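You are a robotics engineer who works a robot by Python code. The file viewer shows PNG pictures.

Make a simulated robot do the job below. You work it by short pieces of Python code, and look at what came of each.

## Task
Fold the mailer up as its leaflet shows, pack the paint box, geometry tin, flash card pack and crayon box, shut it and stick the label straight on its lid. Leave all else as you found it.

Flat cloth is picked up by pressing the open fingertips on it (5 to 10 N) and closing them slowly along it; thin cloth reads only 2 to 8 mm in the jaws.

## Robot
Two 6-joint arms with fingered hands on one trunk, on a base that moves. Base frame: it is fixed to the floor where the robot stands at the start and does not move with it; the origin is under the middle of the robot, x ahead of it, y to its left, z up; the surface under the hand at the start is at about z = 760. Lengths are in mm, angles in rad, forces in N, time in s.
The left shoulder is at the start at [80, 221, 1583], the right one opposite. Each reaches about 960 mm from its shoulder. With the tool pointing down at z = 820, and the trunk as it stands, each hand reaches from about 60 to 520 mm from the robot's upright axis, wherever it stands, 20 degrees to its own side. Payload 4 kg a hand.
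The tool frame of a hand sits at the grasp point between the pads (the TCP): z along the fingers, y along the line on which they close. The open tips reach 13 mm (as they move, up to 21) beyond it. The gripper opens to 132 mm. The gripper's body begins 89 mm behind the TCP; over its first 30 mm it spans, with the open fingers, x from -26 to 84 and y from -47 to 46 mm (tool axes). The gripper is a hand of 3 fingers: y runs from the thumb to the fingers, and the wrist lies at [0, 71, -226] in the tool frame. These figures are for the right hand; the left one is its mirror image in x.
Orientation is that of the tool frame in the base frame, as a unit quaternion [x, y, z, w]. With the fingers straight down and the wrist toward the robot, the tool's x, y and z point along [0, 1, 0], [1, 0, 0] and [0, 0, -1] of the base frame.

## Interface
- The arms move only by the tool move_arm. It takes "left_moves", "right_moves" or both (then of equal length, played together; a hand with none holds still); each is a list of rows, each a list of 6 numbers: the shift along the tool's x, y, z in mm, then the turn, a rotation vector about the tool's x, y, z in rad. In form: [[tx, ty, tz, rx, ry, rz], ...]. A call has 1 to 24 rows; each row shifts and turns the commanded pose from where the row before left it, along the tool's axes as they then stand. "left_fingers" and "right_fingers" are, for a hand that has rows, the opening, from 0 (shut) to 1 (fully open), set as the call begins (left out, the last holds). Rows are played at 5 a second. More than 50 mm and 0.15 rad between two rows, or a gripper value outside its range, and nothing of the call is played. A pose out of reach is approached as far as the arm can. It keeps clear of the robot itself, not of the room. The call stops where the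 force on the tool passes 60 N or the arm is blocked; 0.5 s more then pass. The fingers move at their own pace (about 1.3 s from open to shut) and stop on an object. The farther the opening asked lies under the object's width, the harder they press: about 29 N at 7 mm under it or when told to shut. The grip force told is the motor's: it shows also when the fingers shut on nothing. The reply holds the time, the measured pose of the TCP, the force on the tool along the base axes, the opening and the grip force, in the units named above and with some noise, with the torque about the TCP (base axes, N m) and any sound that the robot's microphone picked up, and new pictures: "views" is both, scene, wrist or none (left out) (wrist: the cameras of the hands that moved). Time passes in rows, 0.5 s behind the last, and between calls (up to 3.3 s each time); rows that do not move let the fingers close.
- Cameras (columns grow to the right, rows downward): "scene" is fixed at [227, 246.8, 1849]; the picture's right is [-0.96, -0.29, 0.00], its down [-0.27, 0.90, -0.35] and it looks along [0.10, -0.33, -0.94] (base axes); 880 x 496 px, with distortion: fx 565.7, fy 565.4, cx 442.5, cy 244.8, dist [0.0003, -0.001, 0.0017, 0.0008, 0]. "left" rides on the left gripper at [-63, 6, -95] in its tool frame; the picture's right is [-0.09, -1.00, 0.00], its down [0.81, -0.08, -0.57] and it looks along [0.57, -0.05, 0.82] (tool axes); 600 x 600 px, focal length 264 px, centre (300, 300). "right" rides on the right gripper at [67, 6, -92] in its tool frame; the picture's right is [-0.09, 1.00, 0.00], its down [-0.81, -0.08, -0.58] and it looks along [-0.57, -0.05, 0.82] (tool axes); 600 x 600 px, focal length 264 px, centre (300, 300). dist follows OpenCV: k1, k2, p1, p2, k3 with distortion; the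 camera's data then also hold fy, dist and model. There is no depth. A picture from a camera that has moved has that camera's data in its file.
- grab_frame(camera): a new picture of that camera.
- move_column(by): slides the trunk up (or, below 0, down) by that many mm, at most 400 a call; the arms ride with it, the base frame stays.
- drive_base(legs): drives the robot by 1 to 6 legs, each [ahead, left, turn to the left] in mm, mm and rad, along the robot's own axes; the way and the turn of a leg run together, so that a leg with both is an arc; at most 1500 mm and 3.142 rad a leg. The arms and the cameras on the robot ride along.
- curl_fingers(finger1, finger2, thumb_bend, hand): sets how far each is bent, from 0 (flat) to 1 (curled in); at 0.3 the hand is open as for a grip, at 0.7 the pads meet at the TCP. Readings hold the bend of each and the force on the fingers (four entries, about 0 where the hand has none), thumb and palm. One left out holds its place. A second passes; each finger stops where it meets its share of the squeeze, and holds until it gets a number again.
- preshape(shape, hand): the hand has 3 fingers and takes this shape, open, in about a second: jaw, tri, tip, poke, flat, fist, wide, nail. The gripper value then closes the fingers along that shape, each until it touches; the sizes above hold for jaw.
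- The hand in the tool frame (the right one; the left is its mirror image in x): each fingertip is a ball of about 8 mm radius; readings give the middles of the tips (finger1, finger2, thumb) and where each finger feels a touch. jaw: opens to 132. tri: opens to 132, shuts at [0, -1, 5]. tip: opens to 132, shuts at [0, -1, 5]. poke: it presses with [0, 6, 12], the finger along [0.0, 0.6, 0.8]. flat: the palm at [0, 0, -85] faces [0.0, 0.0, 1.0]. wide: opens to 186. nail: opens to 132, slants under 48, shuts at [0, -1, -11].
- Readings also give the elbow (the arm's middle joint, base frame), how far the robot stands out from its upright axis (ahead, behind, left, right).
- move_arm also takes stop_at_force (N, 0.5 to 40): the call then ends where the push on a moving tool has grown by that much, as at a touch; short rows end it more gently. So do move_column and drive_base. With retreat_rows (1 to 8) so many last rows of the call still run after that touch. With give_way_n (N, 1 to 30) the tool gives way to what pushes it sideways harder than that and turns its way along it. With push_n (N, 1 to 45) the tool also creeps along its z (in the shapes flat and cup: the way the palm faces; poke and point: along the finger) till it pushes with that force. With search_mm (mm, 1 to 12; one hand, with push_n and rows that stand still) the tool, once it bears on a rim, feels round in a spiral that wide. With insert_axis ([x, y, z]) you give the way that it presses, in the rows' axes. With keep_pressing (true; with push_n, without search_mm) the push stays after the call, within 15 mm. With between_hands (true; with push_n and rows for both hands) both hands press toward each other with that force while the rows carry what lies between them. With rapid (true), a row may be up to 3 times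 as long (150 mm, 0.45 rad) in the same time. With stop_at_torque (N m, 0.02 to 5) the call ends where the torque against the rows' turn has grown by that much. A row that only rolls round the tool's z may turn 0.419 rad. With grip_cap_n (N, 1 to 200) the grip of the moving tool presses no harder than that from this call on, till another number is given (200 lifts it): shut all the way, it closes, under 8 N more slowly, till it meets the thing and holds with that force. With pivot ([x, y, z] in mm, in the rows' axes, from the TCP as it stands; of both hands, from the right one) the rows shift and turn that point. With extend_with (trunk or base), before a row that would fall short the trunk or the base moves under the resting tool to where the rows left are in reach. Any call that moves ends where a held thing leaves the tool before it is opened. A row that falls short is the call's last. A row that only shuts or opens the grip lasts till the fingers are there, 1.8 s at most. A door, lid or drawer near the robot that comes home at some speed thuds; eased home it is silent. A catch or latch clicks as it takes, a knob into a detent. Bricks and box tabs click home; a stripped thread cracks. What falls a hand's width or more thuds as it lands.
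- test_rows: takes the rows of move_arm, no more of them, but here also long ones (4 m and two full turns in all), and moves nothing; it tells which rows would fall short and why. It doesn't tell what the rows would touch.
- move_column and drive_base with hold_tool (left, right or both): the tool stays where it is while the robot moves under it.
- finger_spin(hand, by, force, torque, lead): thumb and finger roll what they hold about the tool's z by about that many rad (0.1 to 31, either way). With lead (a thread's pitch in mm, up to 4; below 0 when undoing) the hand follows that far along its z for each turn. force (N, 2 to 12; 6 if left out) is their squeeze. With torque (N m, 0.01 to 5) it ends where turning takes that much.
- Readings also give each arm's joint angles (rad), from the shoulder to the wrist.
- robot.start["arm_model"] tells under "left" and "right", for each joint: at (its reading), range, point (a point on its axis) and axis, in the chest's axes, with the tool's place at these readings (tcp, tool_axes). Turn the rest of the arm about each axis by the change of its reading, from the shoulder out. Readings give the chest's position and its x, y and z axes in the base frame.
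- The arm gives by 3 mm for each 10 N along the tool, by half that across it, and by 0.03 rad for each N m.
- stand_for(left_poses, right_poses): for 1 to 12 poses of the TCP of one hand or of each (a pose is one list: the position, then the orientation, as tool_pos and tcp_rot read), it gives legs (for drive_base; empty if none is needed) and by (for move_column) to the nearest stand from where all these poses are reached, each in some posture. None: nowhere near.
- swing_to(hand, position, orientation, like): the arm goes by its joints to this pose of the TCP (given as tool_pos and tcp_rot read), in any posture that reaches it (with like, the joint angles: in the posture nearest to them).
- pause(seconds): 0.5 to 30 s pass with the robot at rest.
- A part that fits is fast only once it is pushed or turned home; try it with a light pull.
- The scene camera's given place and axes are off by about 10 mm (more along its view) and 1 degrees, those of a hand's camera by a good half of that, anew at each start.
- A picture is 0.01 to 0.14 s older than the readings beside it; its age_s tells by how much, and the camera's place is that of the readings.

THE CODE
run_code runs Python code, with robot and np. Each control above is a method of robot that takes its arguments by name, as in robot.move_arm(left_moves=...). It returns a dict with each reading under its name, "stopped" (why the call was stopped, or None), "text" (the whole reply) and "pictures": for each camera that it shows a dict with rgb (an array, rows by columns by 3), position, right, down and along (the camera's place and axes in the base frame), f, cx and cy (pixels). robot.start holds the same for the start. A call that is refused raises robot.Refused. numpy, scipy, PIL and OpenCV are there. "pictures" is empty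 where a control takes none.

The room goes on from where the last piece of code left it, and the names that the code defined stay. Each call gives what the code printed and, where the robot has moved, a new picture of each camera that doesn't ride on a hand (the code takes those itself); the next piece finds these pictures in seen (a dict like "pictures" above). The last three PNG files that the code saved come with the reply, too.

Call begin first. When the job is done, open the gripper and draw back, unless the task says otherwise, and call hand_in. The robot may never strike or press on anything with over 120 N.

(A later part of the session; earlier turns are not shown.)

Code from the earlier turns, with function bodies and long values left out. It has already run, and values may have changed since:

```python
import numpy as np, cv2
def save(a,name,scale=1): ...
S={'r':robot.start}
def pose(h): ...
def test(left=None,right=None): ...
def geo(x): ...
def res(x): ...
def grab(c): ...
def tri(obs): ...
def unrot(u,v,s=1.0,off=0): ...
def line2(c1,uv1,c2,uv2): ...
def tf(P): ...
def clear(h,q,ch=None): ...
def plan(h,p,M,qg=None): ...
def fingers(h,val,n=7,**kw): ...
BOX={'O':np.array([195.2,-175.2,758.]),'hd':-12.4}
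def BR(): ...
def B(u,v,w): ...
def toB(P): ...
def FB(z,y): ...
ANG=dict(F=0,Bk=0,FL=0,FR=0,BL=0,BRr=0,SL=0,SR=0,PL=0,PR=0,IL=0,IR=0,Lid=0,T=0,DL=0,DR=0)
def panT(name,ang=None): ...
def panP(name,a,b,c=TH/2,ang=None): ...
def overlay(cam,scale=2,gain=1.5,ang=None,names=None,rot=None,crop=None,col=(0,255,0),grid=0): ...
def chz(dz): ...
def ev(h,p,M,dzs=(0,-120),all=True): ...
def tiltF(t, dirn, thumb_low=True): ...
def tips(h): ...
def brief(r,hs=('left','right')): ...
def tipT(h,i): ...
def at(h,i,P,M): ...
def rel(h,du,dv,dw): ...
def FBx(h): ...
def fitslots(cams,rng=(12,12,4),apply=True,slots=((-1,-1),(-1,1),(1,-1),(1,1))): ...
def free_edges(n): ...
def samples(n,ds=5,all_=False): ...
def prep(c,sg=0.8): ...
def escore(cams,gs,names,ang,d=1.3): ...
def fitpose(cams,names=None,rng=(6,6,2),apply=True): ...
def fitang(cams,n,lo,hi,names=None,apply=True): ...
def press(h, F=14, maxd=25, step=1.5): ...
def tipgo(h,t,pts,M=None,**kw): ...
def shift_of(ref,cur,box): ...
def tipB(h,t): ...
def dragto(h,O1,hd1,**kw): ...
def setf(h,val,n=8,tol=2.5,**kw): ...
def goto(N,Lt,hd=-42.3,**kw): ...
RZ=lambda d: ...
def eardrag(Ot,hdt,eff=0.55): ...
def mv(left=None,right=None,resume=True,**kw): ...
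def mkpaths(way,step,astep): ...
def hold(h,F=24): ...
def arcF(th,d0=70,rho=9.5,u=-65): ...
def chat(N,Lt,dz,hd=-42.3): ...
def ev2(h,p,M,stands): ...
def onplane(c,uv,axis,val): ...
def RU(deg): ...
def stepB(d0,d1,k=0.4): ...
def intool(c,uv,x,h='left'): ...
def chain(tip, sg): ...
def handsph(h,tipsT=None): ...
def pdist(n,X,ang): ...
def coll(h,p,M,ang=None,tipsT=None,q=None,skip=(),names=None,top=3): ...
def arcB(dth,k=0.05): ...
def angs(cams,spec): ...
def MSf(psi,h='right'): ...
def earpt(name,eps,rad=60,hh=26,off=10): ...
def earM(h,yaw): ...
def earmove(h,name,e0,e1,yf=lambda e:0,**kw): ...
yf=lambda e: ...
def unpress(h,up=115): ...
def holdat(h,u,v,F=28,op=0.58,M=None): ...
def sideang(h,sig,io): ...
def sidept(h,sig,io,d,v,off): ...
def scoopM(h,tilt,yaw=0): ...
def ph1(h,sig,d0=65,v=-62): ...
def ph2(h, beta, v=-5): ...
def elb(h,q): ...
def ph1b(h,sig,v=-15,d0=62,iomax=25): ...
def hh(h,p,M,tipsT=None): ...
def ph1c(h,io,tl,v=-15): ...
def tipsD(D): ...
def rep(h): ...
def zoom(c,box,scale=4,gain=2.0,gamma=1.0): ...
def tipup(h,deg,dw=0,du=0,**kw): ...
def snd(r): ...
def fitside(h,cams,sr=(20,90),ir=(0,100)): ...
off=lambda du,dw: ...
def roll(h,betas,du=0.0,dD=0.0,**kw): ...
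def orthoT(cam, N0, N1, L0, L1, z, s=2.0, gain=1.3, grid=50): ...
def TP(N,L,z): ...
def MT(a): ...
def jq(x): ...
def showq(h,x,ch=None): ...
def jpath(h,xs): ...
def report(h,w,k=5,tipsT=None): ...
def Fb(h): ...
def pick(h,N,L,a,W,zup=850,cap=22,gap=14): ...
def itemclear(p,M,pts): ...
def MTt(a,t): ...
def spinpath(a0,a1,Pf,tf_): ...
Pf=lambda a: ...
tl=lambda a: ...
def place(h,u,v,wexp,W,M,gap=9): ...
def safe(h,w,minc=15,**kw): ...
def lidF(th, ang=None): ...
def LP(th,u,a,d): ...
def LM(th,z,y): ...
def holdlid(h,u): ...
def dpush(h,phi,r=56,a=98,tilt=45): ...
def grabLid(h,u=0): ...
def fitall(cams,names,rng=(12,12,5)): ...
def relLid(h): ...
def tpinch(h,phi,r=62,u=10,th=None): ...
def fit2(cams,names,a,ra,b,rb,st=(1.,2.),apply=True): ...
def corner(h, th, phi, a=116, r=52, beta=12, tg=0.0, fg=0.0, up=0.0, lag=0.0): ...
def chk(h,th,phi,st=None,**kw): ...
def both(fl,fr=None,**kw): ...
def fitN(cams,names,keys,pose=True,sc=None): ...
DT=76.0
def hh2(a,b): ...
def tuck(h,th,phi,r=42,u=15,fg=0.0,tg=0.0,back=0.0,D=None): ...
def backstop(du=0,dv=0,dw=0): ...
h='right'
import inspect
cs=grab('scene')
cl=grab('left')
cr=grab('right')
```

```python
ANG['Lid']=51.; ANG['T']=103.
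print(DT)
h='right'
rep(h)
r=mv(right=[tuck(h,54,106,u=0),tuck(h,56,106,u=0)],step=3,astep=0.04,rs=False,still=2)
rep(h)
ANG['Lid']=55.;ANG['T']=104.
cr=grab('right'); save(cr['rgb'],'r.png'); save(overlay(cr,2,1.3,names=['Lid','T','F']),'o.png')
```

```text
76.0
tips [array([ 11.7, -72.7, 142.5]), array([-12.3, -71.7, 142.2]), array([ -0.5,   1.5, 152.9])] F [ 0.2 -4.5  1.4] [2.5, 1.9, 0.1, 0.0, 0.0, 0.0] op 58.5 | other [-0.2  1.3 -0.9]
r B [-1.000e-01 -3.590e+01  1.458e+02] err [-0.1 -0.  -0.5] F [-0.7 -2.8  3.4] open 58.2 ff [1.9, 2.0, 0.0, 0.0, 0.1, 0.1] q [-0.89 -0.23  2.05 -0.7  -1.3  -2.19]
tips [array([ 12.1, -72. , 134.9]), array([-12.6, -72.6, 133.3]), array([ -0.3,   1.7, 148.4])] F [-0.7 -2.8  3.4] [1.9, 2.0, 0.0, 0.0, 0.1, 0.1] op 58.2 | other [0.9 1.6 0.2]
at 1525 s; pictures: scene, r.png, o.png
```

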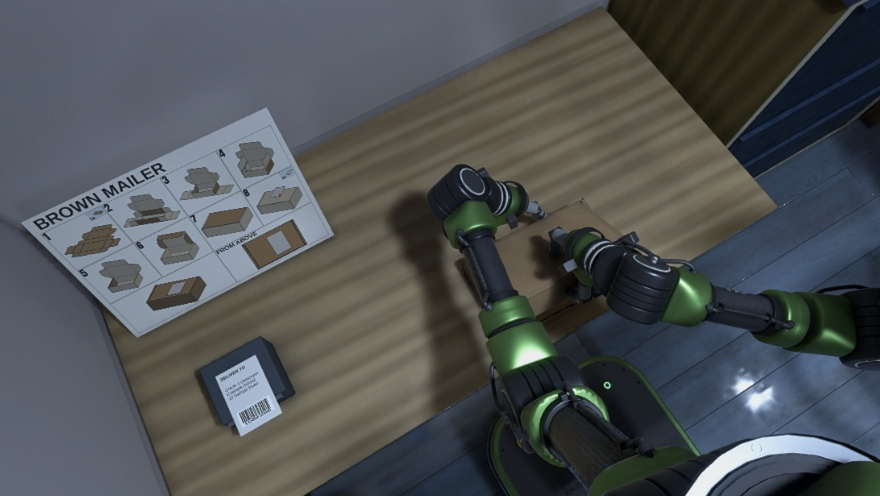

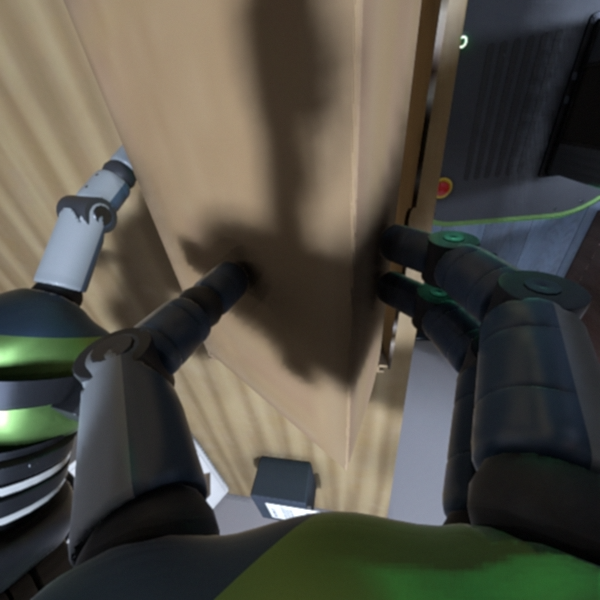

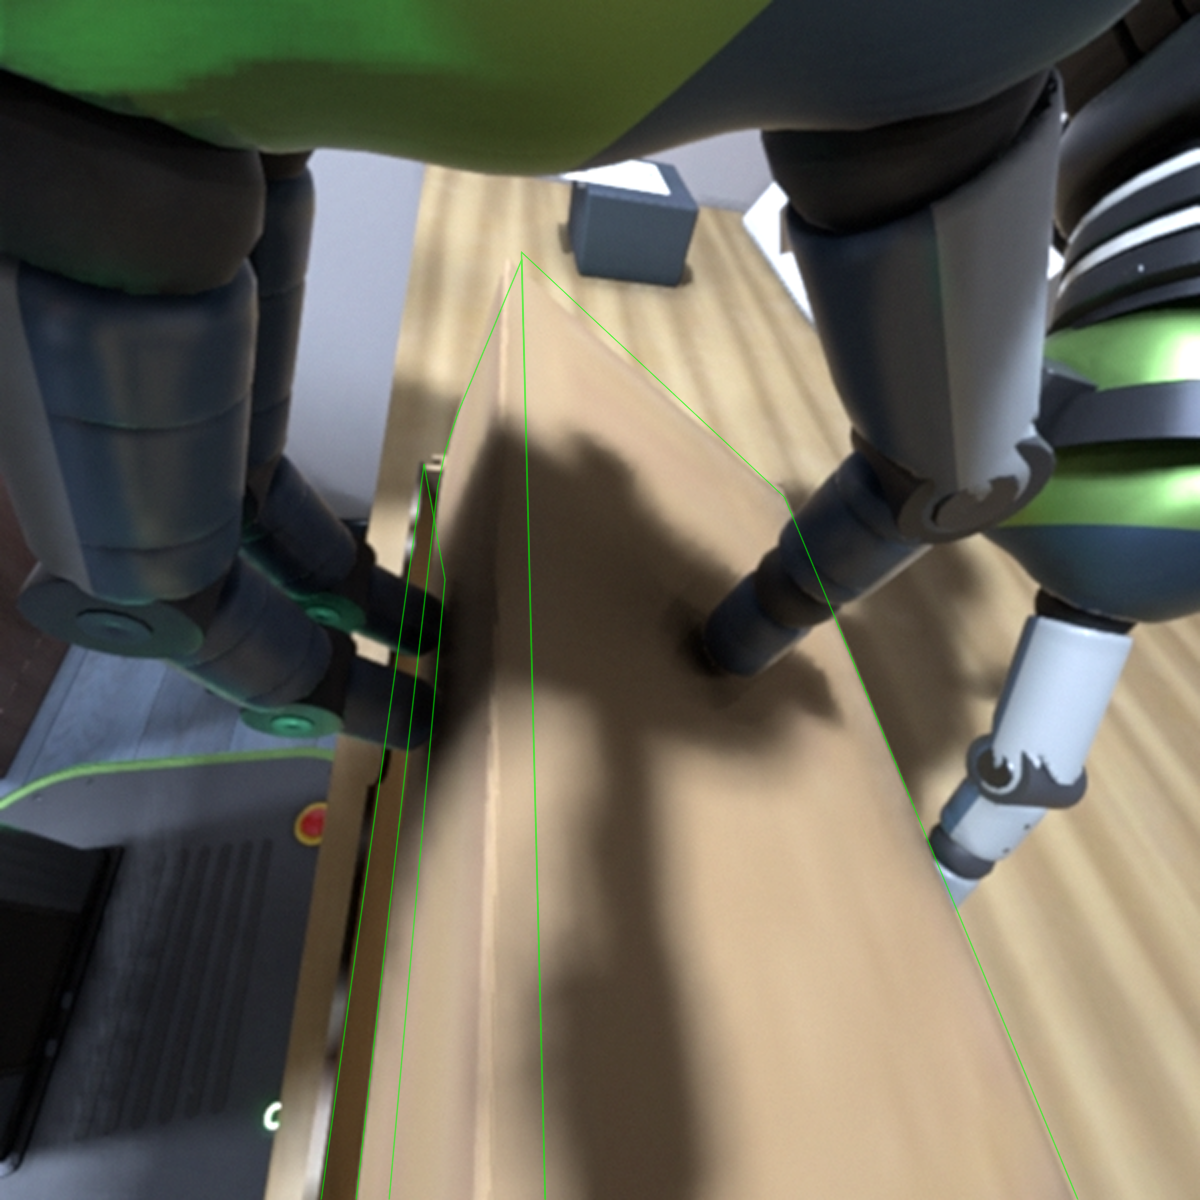

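```python
for th in (59,62,65):
    r=mv(right=[tuck(h,th,106,u=0)],step=3,astep=0.04,rs=False,still=2,quiet=True)
    print(th,r['stopped'],snd(r)); rep(h)
    if np.linalg.norm(FBx(h))>10: break
ANG['Lid']=th;ANG['T']=104.
cr=grab('right'); save(cr['rgb'],'r.png'); save(overlay(cr,2,1.3,names=['Lid','T','F']),'o.png')
```

```text
59 None None
tips [array([ 12. , -74.6, 126.3]), array([-12.3, -73.9, 126.8]), array([  0. ,  -2.3, 145.2])] F [-0.  -3.   2.6] [1.9, 1.6, 0.1, 0.1, 0.1, 0.0] op 58.4 | other [-0.6  1.6 -0.2]
62 None None
tips [array([ 12. , -77.4, 119.1]), array([-12.2, -77. , 118.2]), array([  0.4,  -2.9, 141.2])] F [-0.1 -3.   1.9] [1.5, 1.3, 0.1, 0.0, 0.3, 0.0] op 59.4 | other [0.2 1.8 0.2]
65 None None
tips [array([ 11.6, -79.6, 110.2]), array([-11.8, -78.9, 109.7]), array([ 1.000e-01, -6.300e+00,  1.361e+02])] F [-0.3 -2.5  2. ] [1.7, 1.2, 0.0, 0.0, 1.0, 0.0] op 59.5 | other [-0.   1.8 -0.6]
at 1528 s; pictures: scene, r.png, o.png
```

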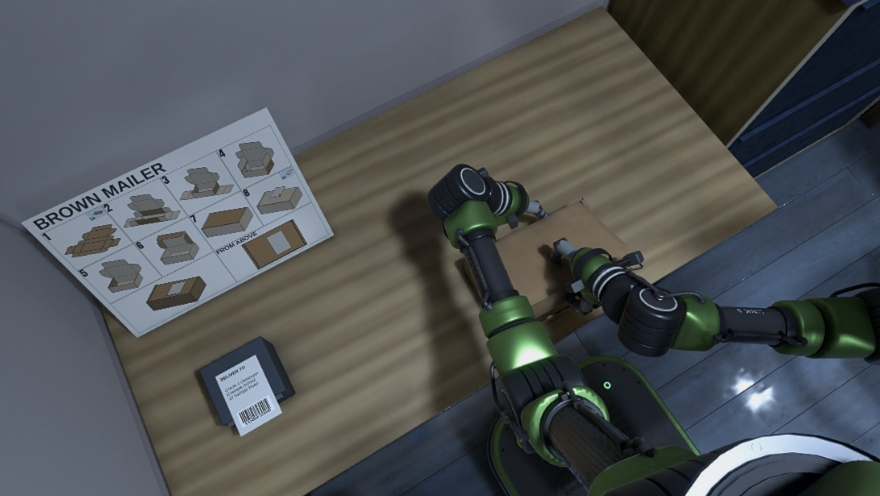

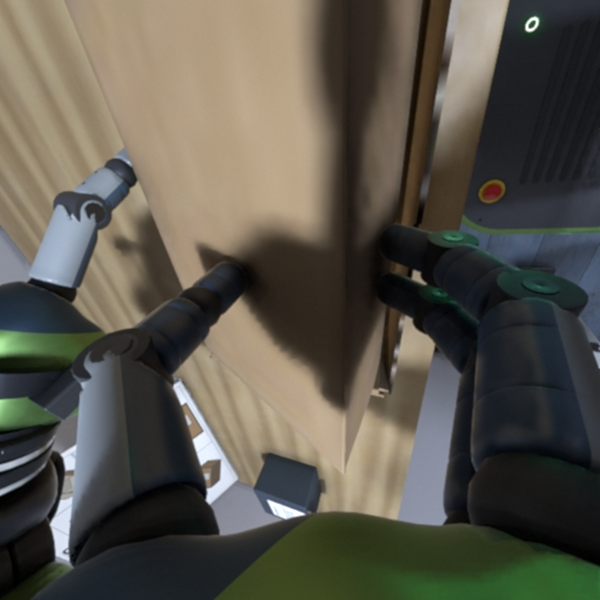

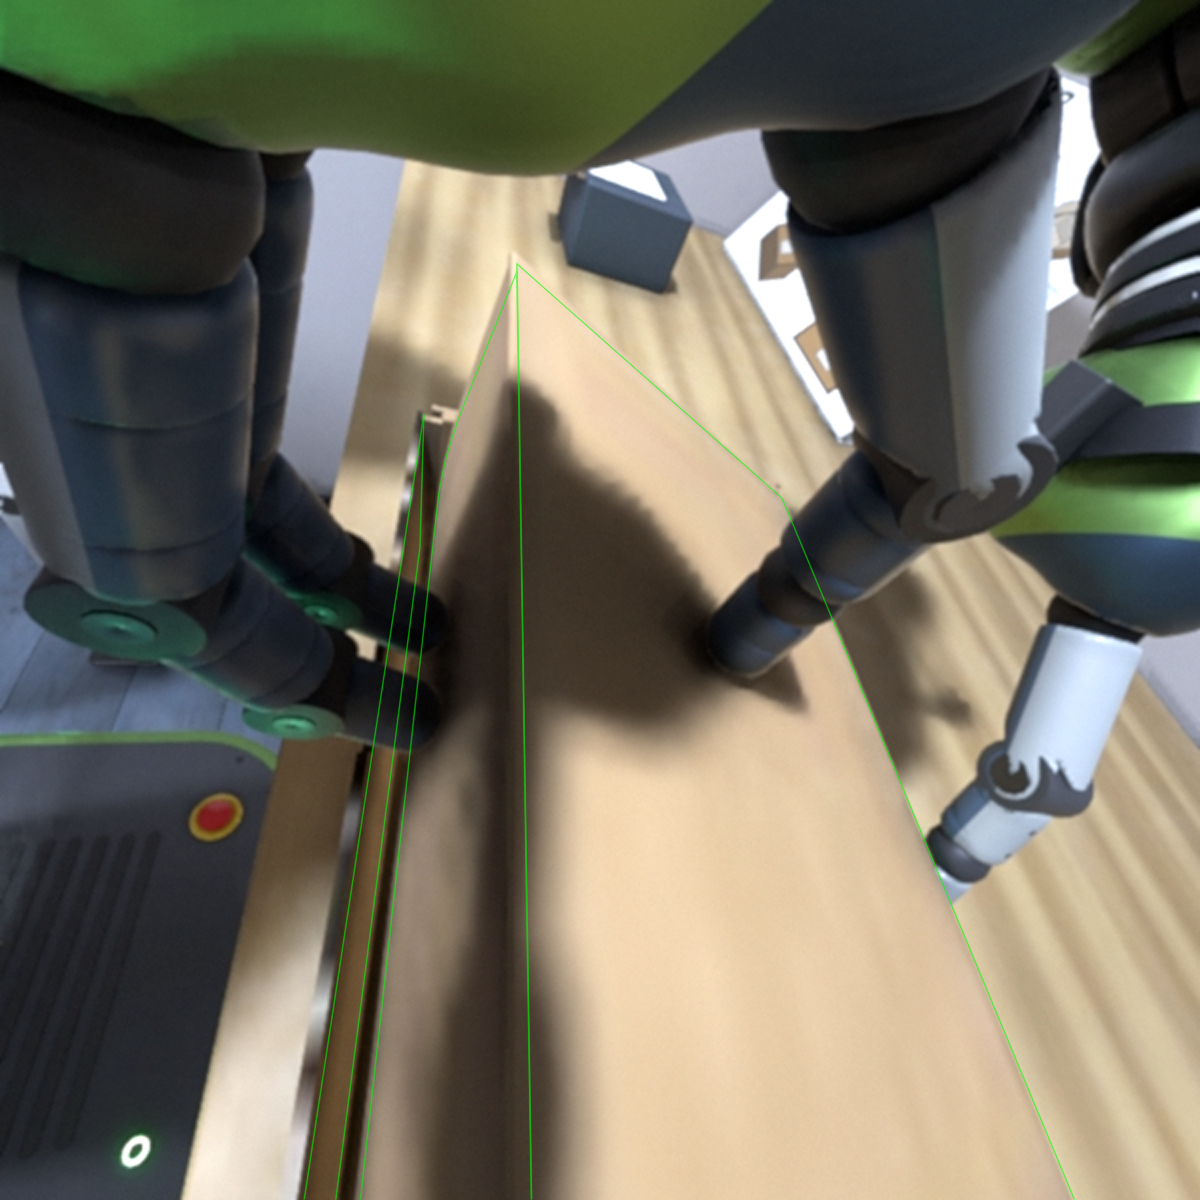

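```python
r=mv(right=[tuck(h,67,105,u=0),tuck(h,69,104,u=0)],step=3,astep=0.04,rs=False,still=2,quiet=True); rep(h)
p0,M0=tuck(h,69,104,u=0)
o,R_=lidF(69)
print('thumb in lid frame',R_.T@(toB(p0+M0@np.array(S['r']['right_fingertips'][2]))-o))
ahat=LP(69,0,1,0)-LP(69,0,0,0)
for d in (8,20,42):
    r=mv(right=[(p0+ahat*d,M0)],step=3,astep=0.04,rs=False,still=2,quiet=True); print(d,r['stopped'],snd(r)); rep(h)
ANG['Lid']=69;ANG['T']=98.
cr=grab('right'); save(cr['rgb'],'r.png'); save(overlay(cr,2,1.3,names=['Lid','T','F']),'o.png')
```

```text
tips [array([ 12.8, -80.5,  99.4]), array([-11.2, -81.3,  98.4]), array([  0.9, -10.1, 130.7])] F [-0.6 -1.8  1.9] [1.2, 1.2, 0.0, 0.1, 1.7, 0.0] op 59.4 | other [-0.8  0.9  0.6]
thumb in lid frame [ 5.82908118e-16  1.01486242e+02 -1.02133166e+01]
8 None None
tips [array([ 12.1, -85. , 101.6]), array([-12.3, -85.4, 101.3]), array([ -0.2, -16.1, 131. ])] F [0.2 1.1 1.2] [0.0, 0.0, 0.0, 0.0, 1.5, 0.1] op 58.6 | other [-0.4  0.8  0.3]
20 None None
tips [array([ 12.8, -97.7, 106.7]), array([-11.6, -98. , 106.5]), array([  1. , -27.4, 136.4])] F [0.3 2.7 1.8] [0.0, 0.0, 0.0, 0.1, 2.4, 0.1] op 58.6 | other [0.4 0.4 0.5]
42 None None
tips [array([  13.3, -119.3,  114.4]), array([ -11.1, -119.6,  114.1]), array([  0.7, -50.8, 144.1])] F [-0.   1.6  0. ] [0.0, 0.1, 0.1, 0.0, 1.4, 0.1] op 58.2 | other [-0.6  0.4  0. ]
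at 1535 s; pictures: scene, r.png, o.png
```

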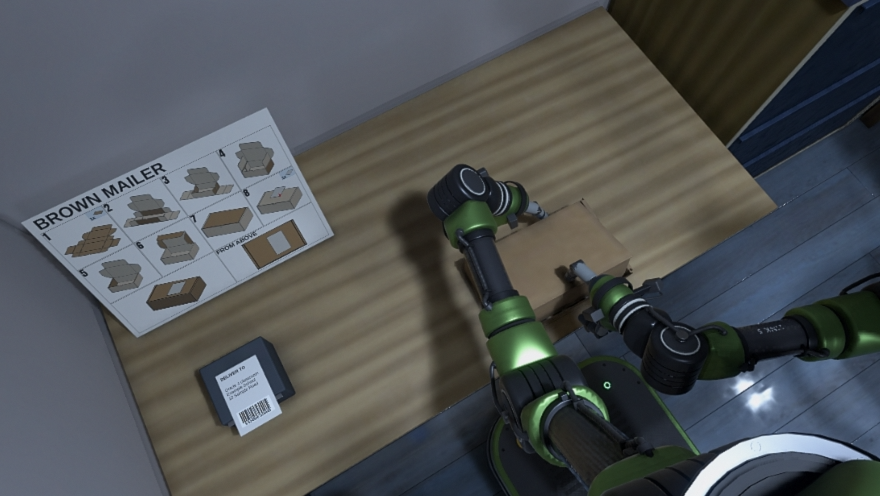

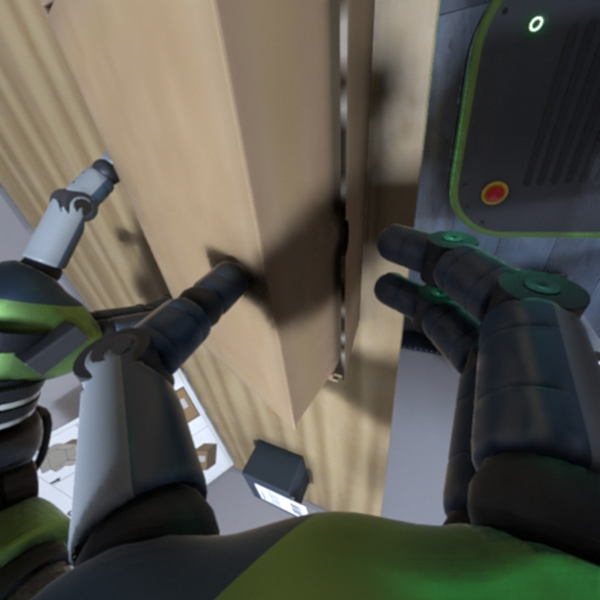

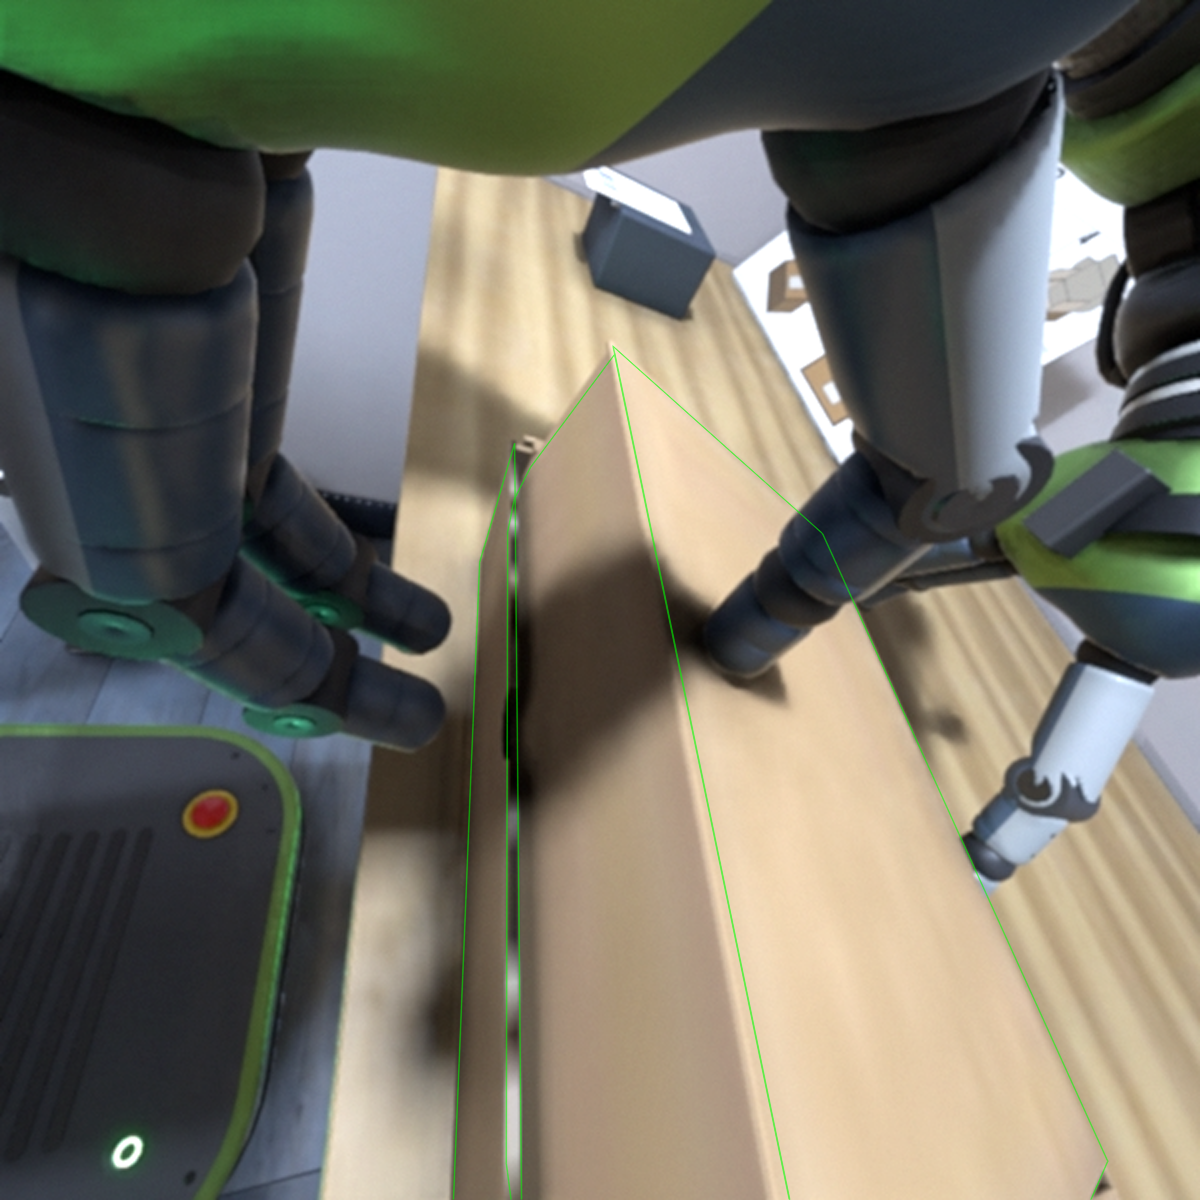

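```python
tt=np.array(S['r']['right_fingertips'][2]); print(tt)
def thumbon(th,a=143,u=0,d=-10.2,M=None):
    M=M0 if M is None else M
    return LP(th,u,a,d)-M@tt,M
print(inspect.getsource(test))
way=[thumbon(t) for t in (73,77,81,85,90)]
print(test(h,way))
for th in (73,77,81,84,87):
    r=mv(right=[thumbon(th)],step=3,astep=0.04,rs=False,still=2,quiet=True); print(th,r['stopped'],snd(r)); rep(h)
    if np.linalg.norm(FBx(h))>12: break
ANG['Lid']=th;ANG['T']=91.
cr=grab('right'); save(cr['rgb'],'r.png'); save(overlay(cr,2,1.3,names=['Lid','T','F']),'o.png')
```

```text
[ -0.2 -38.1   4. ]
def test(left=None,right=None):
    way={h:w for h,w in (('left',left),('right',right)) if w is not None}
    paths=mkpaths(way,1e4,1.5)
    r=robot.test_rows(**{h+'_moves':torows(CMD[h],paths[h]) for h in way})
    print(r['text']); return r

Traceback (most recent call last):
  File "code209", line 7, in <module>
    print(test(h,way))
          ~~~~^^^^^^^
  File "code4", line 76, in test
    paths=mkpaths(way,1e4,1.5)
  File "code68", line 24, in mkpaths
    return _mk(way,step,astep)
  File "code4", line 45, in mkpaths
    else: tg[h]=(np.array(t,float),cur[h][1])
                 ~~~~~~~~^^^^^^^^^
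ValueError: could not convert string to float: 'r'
at 1535 s; pictures: none, as the robot has not moved
```

```python
_=test(right=way)
for th in (73,77,81,84,87):
    r=mv(right=[thumbon(th)],step=3,astep=0.04,rs=False,still=2,quiet=True); print(th,r['stopped'],snd(r)); rep(h)
    if np.linalg.norm(FBx(h))>12: break
ANG['Lid']=th;ANG['T']=91.
cr=grab('right'); save(cr['rgb'],'r.png'); save(overlay(cr,2,1.3,names=['Lid','T','F']),'o.png')
```

```text
every row is in reach
right fingertips at the last pose, as now bent (base frame): [[36.0, -35.0, 822.0], [54.0, -18.0, 822.0], [93.0, -75.0, 853.0]]
73 None None
tips [array([  13.4, -121.7,  106.2]), array([ -11. , -122. ,  105.8]), array([  0.8, -53.4, 136.1])] F [-1.1  1.8  2. ] [0.0, 0.0, 0.0, 0.0, 2.5, 0.0] op 58.2 | other [-0.8  0.1 -0.1]
77 None None
tips [array([  13.8, -123.7,   96.8]), array([ -10.6, -124. ,   96.4]), array([  0.6, -53.6, 126.6])] F [1.6 0.3 2. ] [0.1, 0.1, 0.1, 0.1, 1.8, 0.1] op 58.4 | other [-0.1 -0.1 -0.8]
81 None None
tips [array([  13.7, -126.9,   85.9]), array([ -10.7, -127.3,   85.5]), array([  1.7, -57.8, 116.1])] F [0.5 0.2 1.1] [0.0, 0.1, 0.0, 0.0, 1.9, 0.0] op 59.2 | other [ 0.4  0.1 -0.2]
84 None None
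tips [array([  12. , -127.5,   78.5]), array([ -12.4, -127.8,   78.1]), array([-1.00e-01, -5.81e+01,  1.08e+02])] F [-0.4 -0.4  2.4] [0.0, 0.0, 0.1, 0.0, 1.8, 0.1] op 57.8 | other [-0.2  0.5  0.3]
87 None None
tips [array([  12.7, -129.1,   71.9]), array([ -11.7, -129.5,   71.5]), array([ 1.000e-01, -6.030e+01,  1.014e+02])] F [ 0.9 -0.3  1.2] [0.0, 0.0, 0.0, 0.1, 1.6, 0.0] op 59.1 | other [ 0.1 -0.5  0.4]
at 1541 s; pictures: scene, r.png, o.png
```

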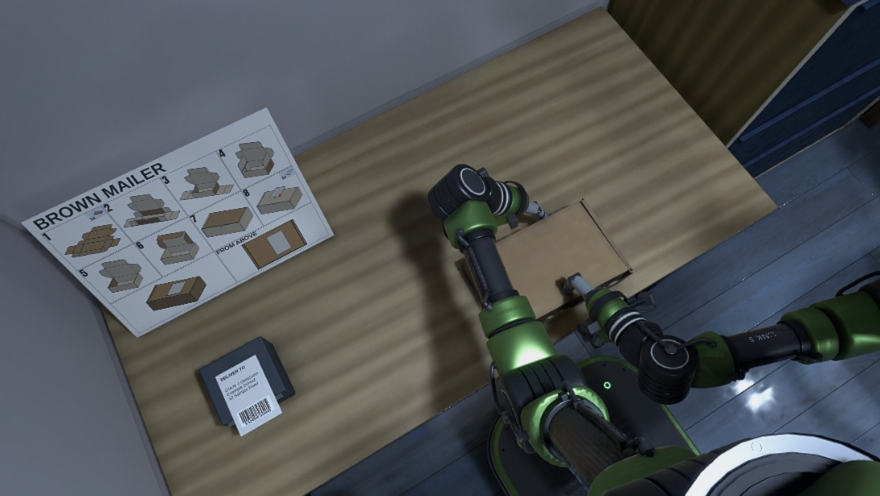

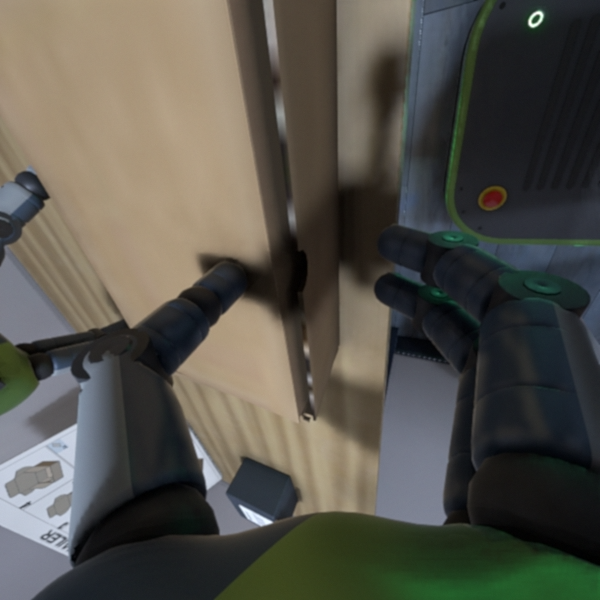

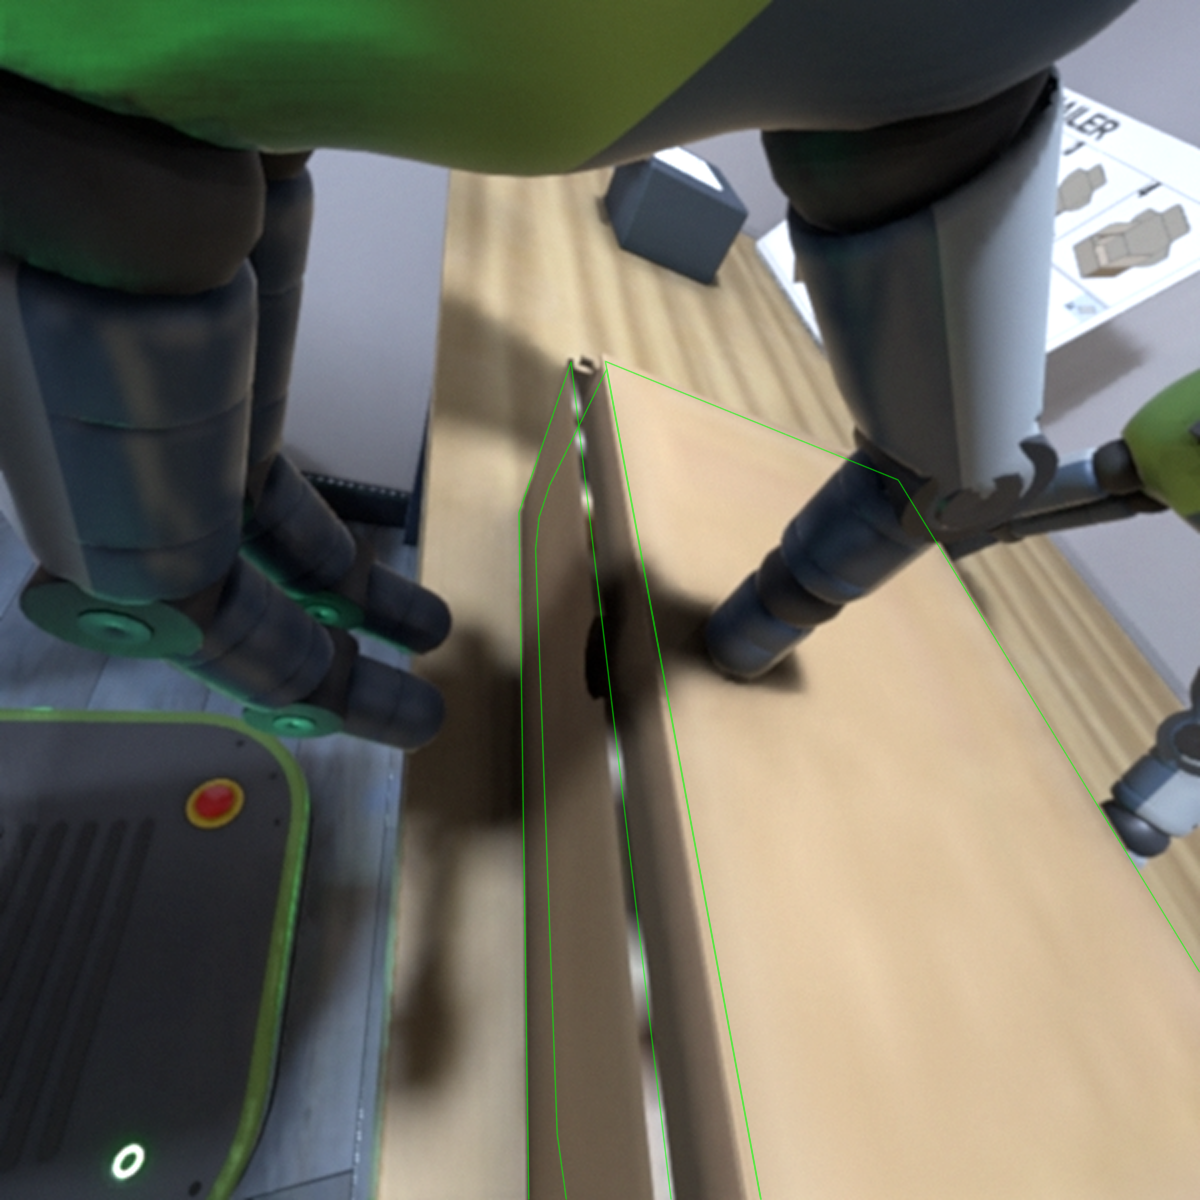

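```python
for th in (88.5,90,91,92,92.8,93.6):
    r=mv(right=[thumbon(th)],step=2,astep=0.04,rs=False,still=3,quiet=True); print(th,r['stopped'],snd(r)); rep(h)
    if S['r']['right_finger forces'][4]>7 or np.linalg.norm(FBx(h))>8: break
ANG['Lid']=min(th,91);ANG['T']=90.
cr=grab('right'); save(cr['rgb'],'r.png'); save(overlay(cr,2,1.3,names=['Lid','T','F']),'o.png')
```

```text
88.5 None None
tips [array([  13.3, -129.5,   67.7]), array([ -11.1, -129.8,   67.3]), array([  0.7, -60.6,  97.2])] F [1.1 0.5 0.7] [0.1, 0.0, 0.1, 0.1, 1.7, 0.0] op 59.0 | other [-0.2  0.2 -0.4]
90 None None
tips [array([  13.6, -129.5,   64.9]), array([ -10.8, -129.8,   64.6]), array([  0.8, -61.3,  94.8])] F [-0.6  0.3  0. ] [0.1, 0.0, 0.1, 0.0, 1.2, 0.0] op 59.0 | other [-0.1  0.1  0.8]
91 None None
tips [array([  12.9, -130.2,   61.5]), array([ -11.5, -130.5,   61.2]), array([  1. , -60.5,  91.9])] F [-0.2 -0.2  2. ] [0.1, 0.1, 0.0, 0.1, 1.9, 0.0] op 58.4 | other [-0.8  0.1  0.4]
92 None None
tips [array([  12.2, -129.8,   61.1]), array([ -12.2, -130.2,   60.8]), array([  0.2, -60.2,  91.7])] F [-1.3 -0.   3.6] [0.0, 0.0, 0.0, 0.0, 3.4, 0.1] op 59.0 | other [-0.1 -0.6 -0.1]
92.8 None None
tips [array([  12.1, -129.8,   61.3]), array([ -12.3, -130.1,   61. ]), array([  0.1, -60.3,  92.2])] F [ 0.9 -1.8  7.5] [0.0, 0.1, 0.0, 0.1, 8.2, 0.0] op 58.5 | other [-0.2  0.8 -0.7]
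at 1547 s; pictures: scene, r.png, o.png
```

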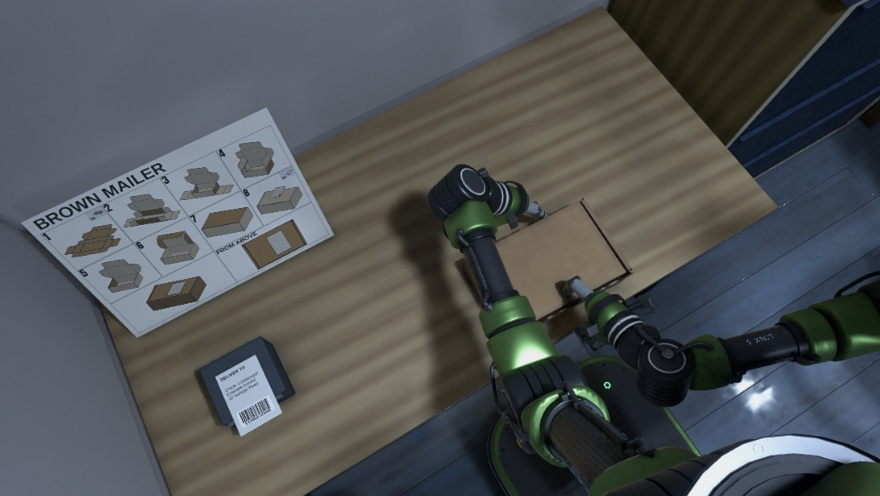

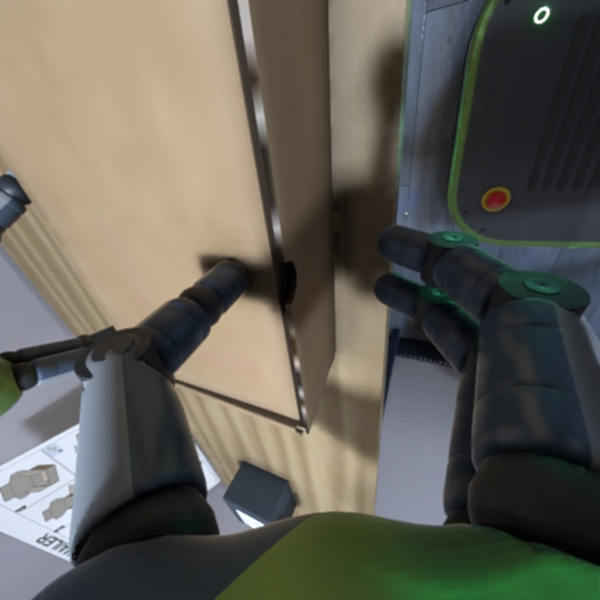

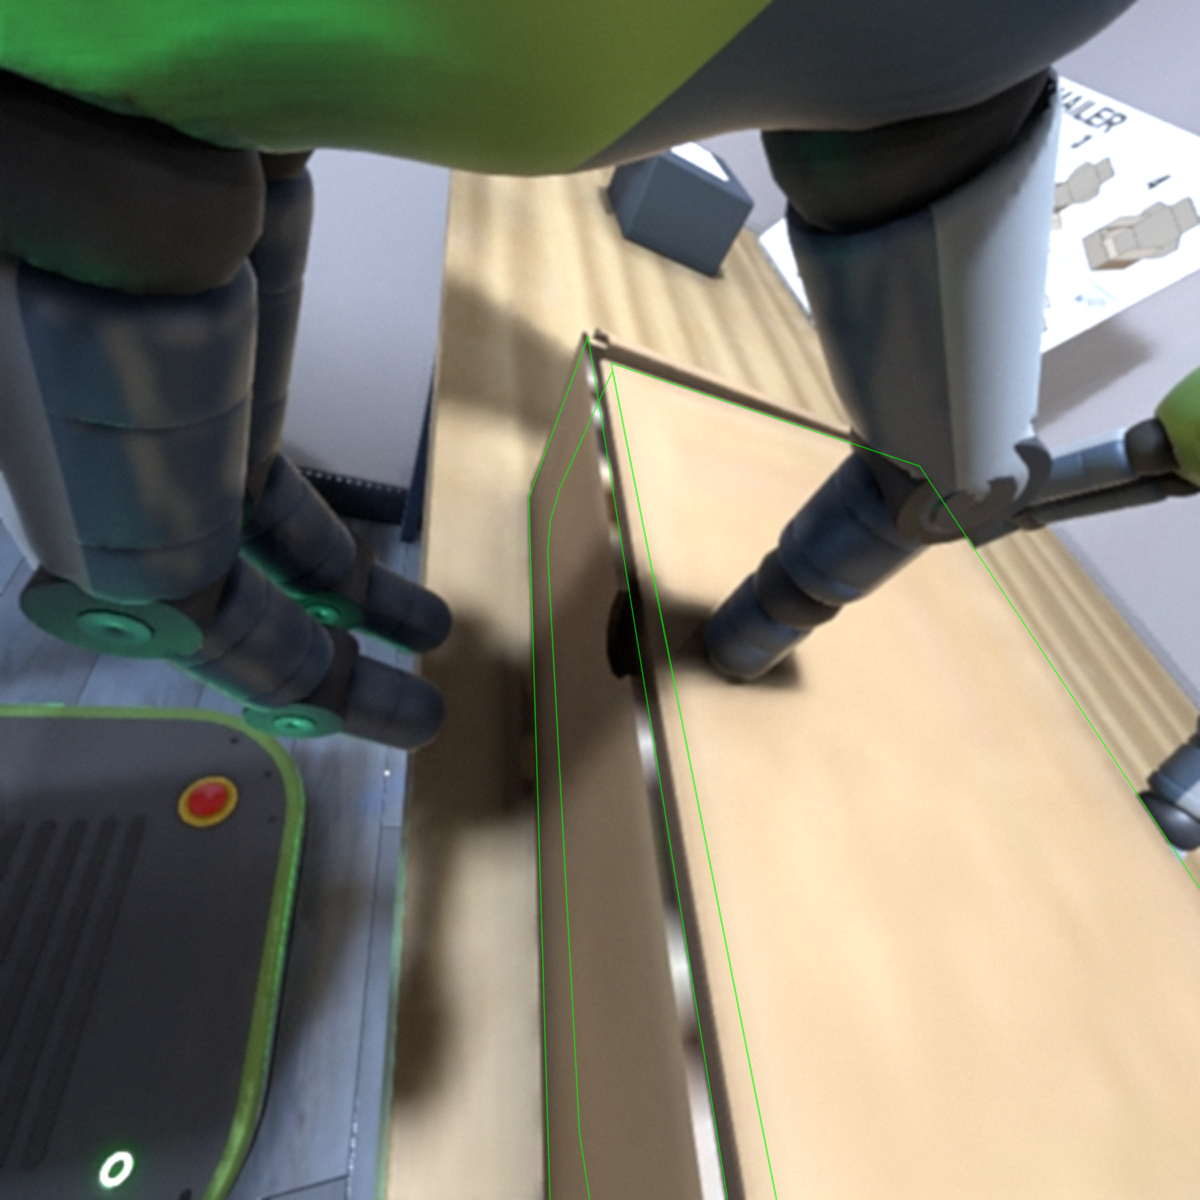

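```python
robot.pause(seconds=1.5)
for th in (91,89,86,80):
    r=mv(right=[thumbon(th)],step=2,astep=0.04,rs=False,still=3,quiet=True); print(th,r['stopped'],snd(r)); rep(h)
robot.pause(seconds=3)
ANG['Lid']=90;ANG['T']=90.
cr=grab('right'); save(cr['rgb'],'r.png'); save(overlay(cr,2,1.3,names=['Lid','T','F']),'o.png')
```

```text
91 None None
tips [array([  14. , -130.3,   61.8]), array([ -10.4, -130.5,   61.4]), array([  1.5, -61.5,  91.7])] F [0.6 0.3 0.3] [0.0, 0.0, 0.1, 0.0, 0.6, 0.0] op 57.9 | other [0.4 0.6 0.2]
89 None None
tips [array([  11.3, -129.8,   65.8]), array([ -13.1, -130.1,   65.5]), array([ -1.1, -60. ,  96.3])] F [-0.7  0.3  0.1] [0.1, 0.0, 0.1, 0.1, 0.1, 0.1] op 58.7 | other [-0.1 -0.5  0.2]
86 None None
tips [array([  12.6, -129.9,   73.3]), array([ -11.8, -130.2,   73. ]), array([  0.2, -60.1, 103.8])] F [-0.6 -0.4 -0.9] [0.0, 0.0, 0.0, 0.0, 0.0, 0.0] op 58.7 | other [-0.5  0.1  1. ]
80 None None
tips [array([  12.1, -125.5,   88.3]), array([ -12.3, -125.7,   88. ]), array([-1.00e-01, -5.57e+01,  1.19e+02])] F [ 0.4 -0.6 -0.1] [0.0, 0.0, 0.0, 0.0, 0.1, 0.0] op 58.7 | other [-0.3 -0.4 -0.6]
at 1559 s; pictures: scene, r.png, o.png
```

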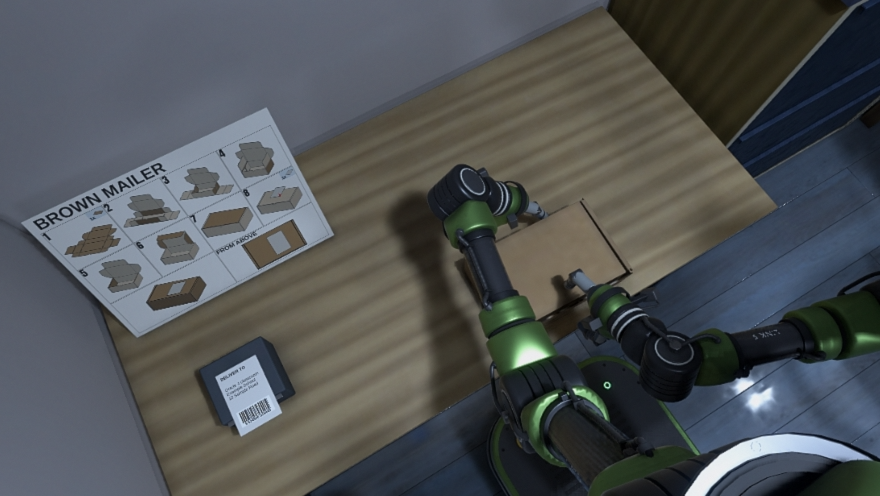

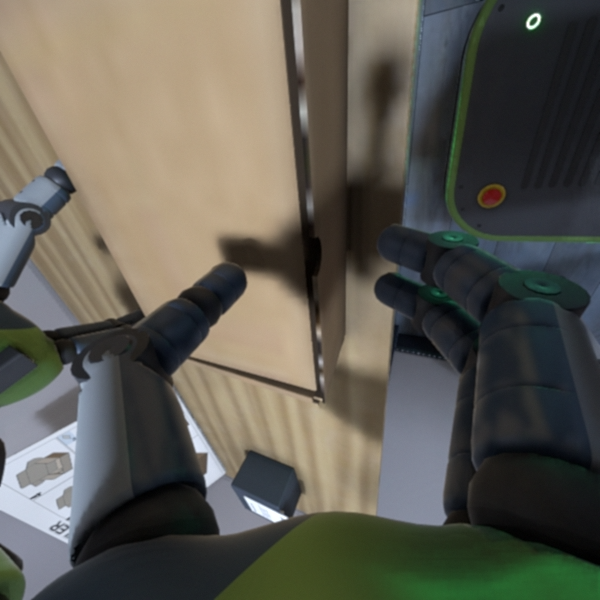

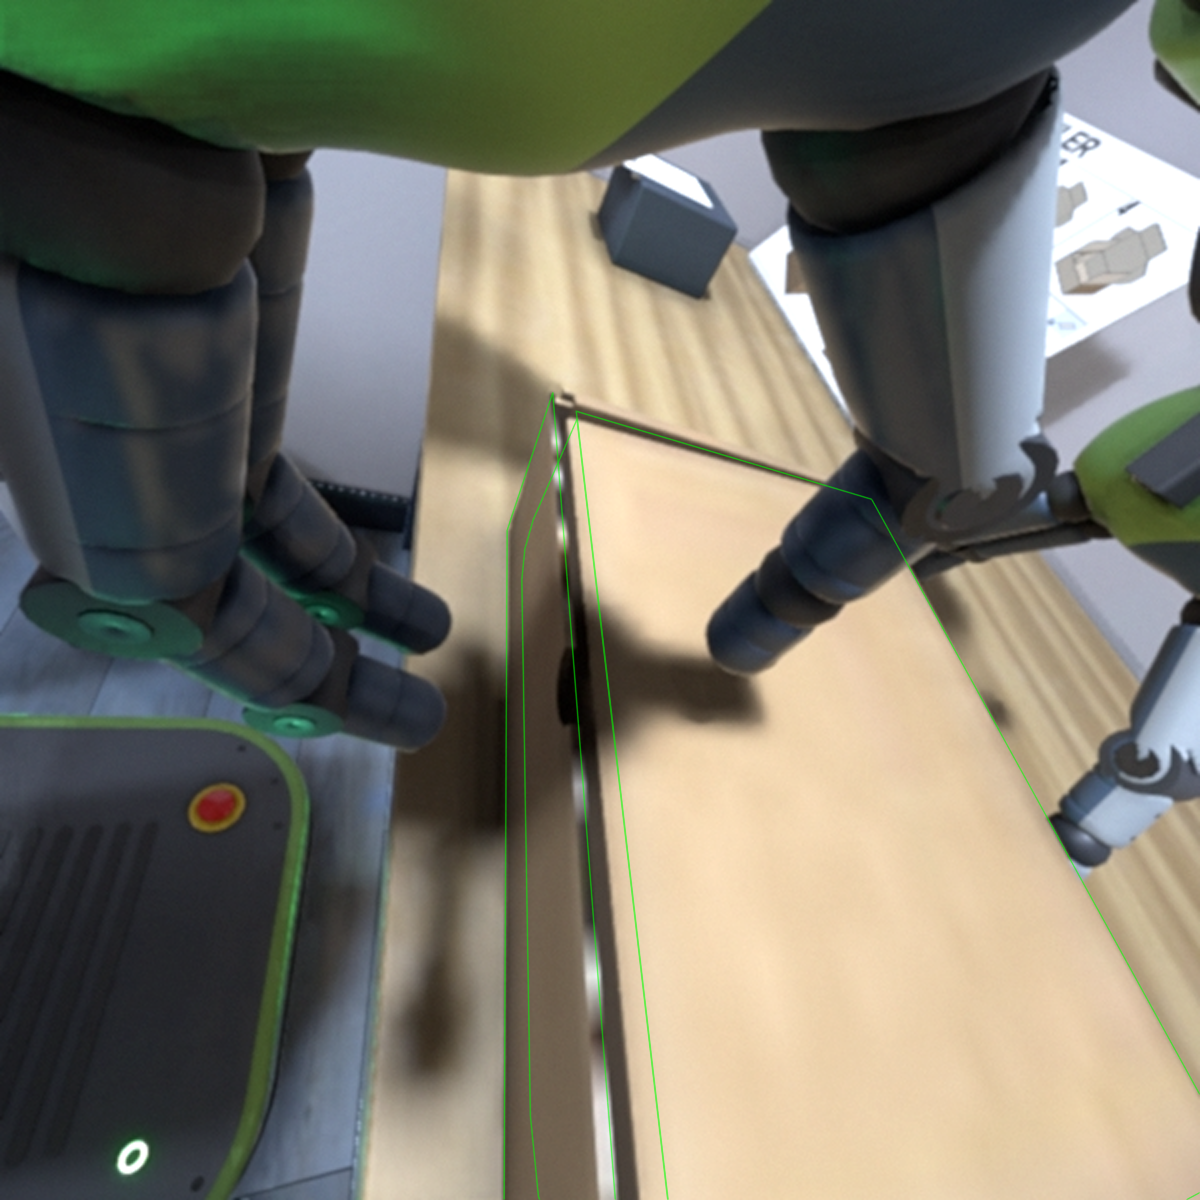

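```python
r=mv(left=[backstop(0,14,0),backstop(0,18,60),backstop(0,18,120)],step=15,rs=False)
r=mv(right=[thumbon(60,a=165)],step=15,rs=False)
print(S['r']['text'])
```

```text
l B [-25.6 117.2 181. ] err [ 1.   0.5 -0.1] F [ 0.2 -0.1  0.3] open 131.3 ff [0.1, 0.1, 0.0, 0.0, 0.0, 0.0] q [-0.22  0.32  1.53  0.87 -1.76  1.89]
r B [ -0.5 -94.1 164.2] err [-0.7 -0.1  0.3] F [ 0.2 -0.2  0. ] open 58.7 ff [0.0, 0.0, 0.1, 0.0, 0.1, 0.1] q [-1.24 -0.36  2.12 -1.05 -1.42 -1.87]
time_s: 1563.1
left_tool_pos: [236.6, -185.2, 940.0]
left_tcp_rot: [0.423, 0.902, -0.047, -0.073]
left_ft_force: [0.3, 0.2, 0.6]
left_torque: [-0.01, 0.04, 0.03]
left_opening: 131.3
left_grip_force: 0.0
left_shape: jaw
left_bend: [0.3, 0.3, 0.25]
left_finger forces: [0.0, 0.0, 0.1, 0.1, 0.0, 0.0]
left_fingertips: [[-11.9, 73.8, 4.7], [12.2, 74.1, 5.3], [0.0, -74.5, 5.6]]
left_joint angles: [-0.215, 0.316, 0.0, 1.531, 0.871, -1.763, 1.895]
left_elbow: [129.8, 143.9, 1097.5]
right_tool_pos: [70.7, -52.1, 923.2]
right_tcp_rot: [-0.37, 0.908, -0.183, 0.077]
right_ft_force: [-0.3, 0.0, 0.0]
right_torque: [0.04, 0.01, 0.01]
right_opening: 58.7
right_grip_force: 0.0
right_shape: jaw
right_bend: [0.53, 0.52, 0.52]
right_finger forces: [0.0, 0.0, 0.1, 0.0, 0.1, 0.1]
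right_fingertips: [[12.6, 36.5, 4.6], [-11.8, 37.0, 4.8], [0.0, -39.6, 3.7]]
right_joint angles: [-1.236, -0.358, 0.0, 2.121, -1.049, -1.417, -1.868]
right_elbow: [-338.3, -104.6, 1076.0]
right joints allow a turn about the tool's z of: [0.873, -0.873]
trunk travel left (down, up): [-693.0, 147.0]
robot x, y, heading: [-167.3, 160.7, -0.734]
stands out: [631.0, 290.0, 306.0, 383.0]
chest position: [-163.8, 156.1, 1441.0]
chest axes: [[0.7409, -0.6716, -0.0016], [0.6716, 0.741, 0.0002], [0.0011, -0.0012, 1.0]]
at 1563 s; pictures: scene
```

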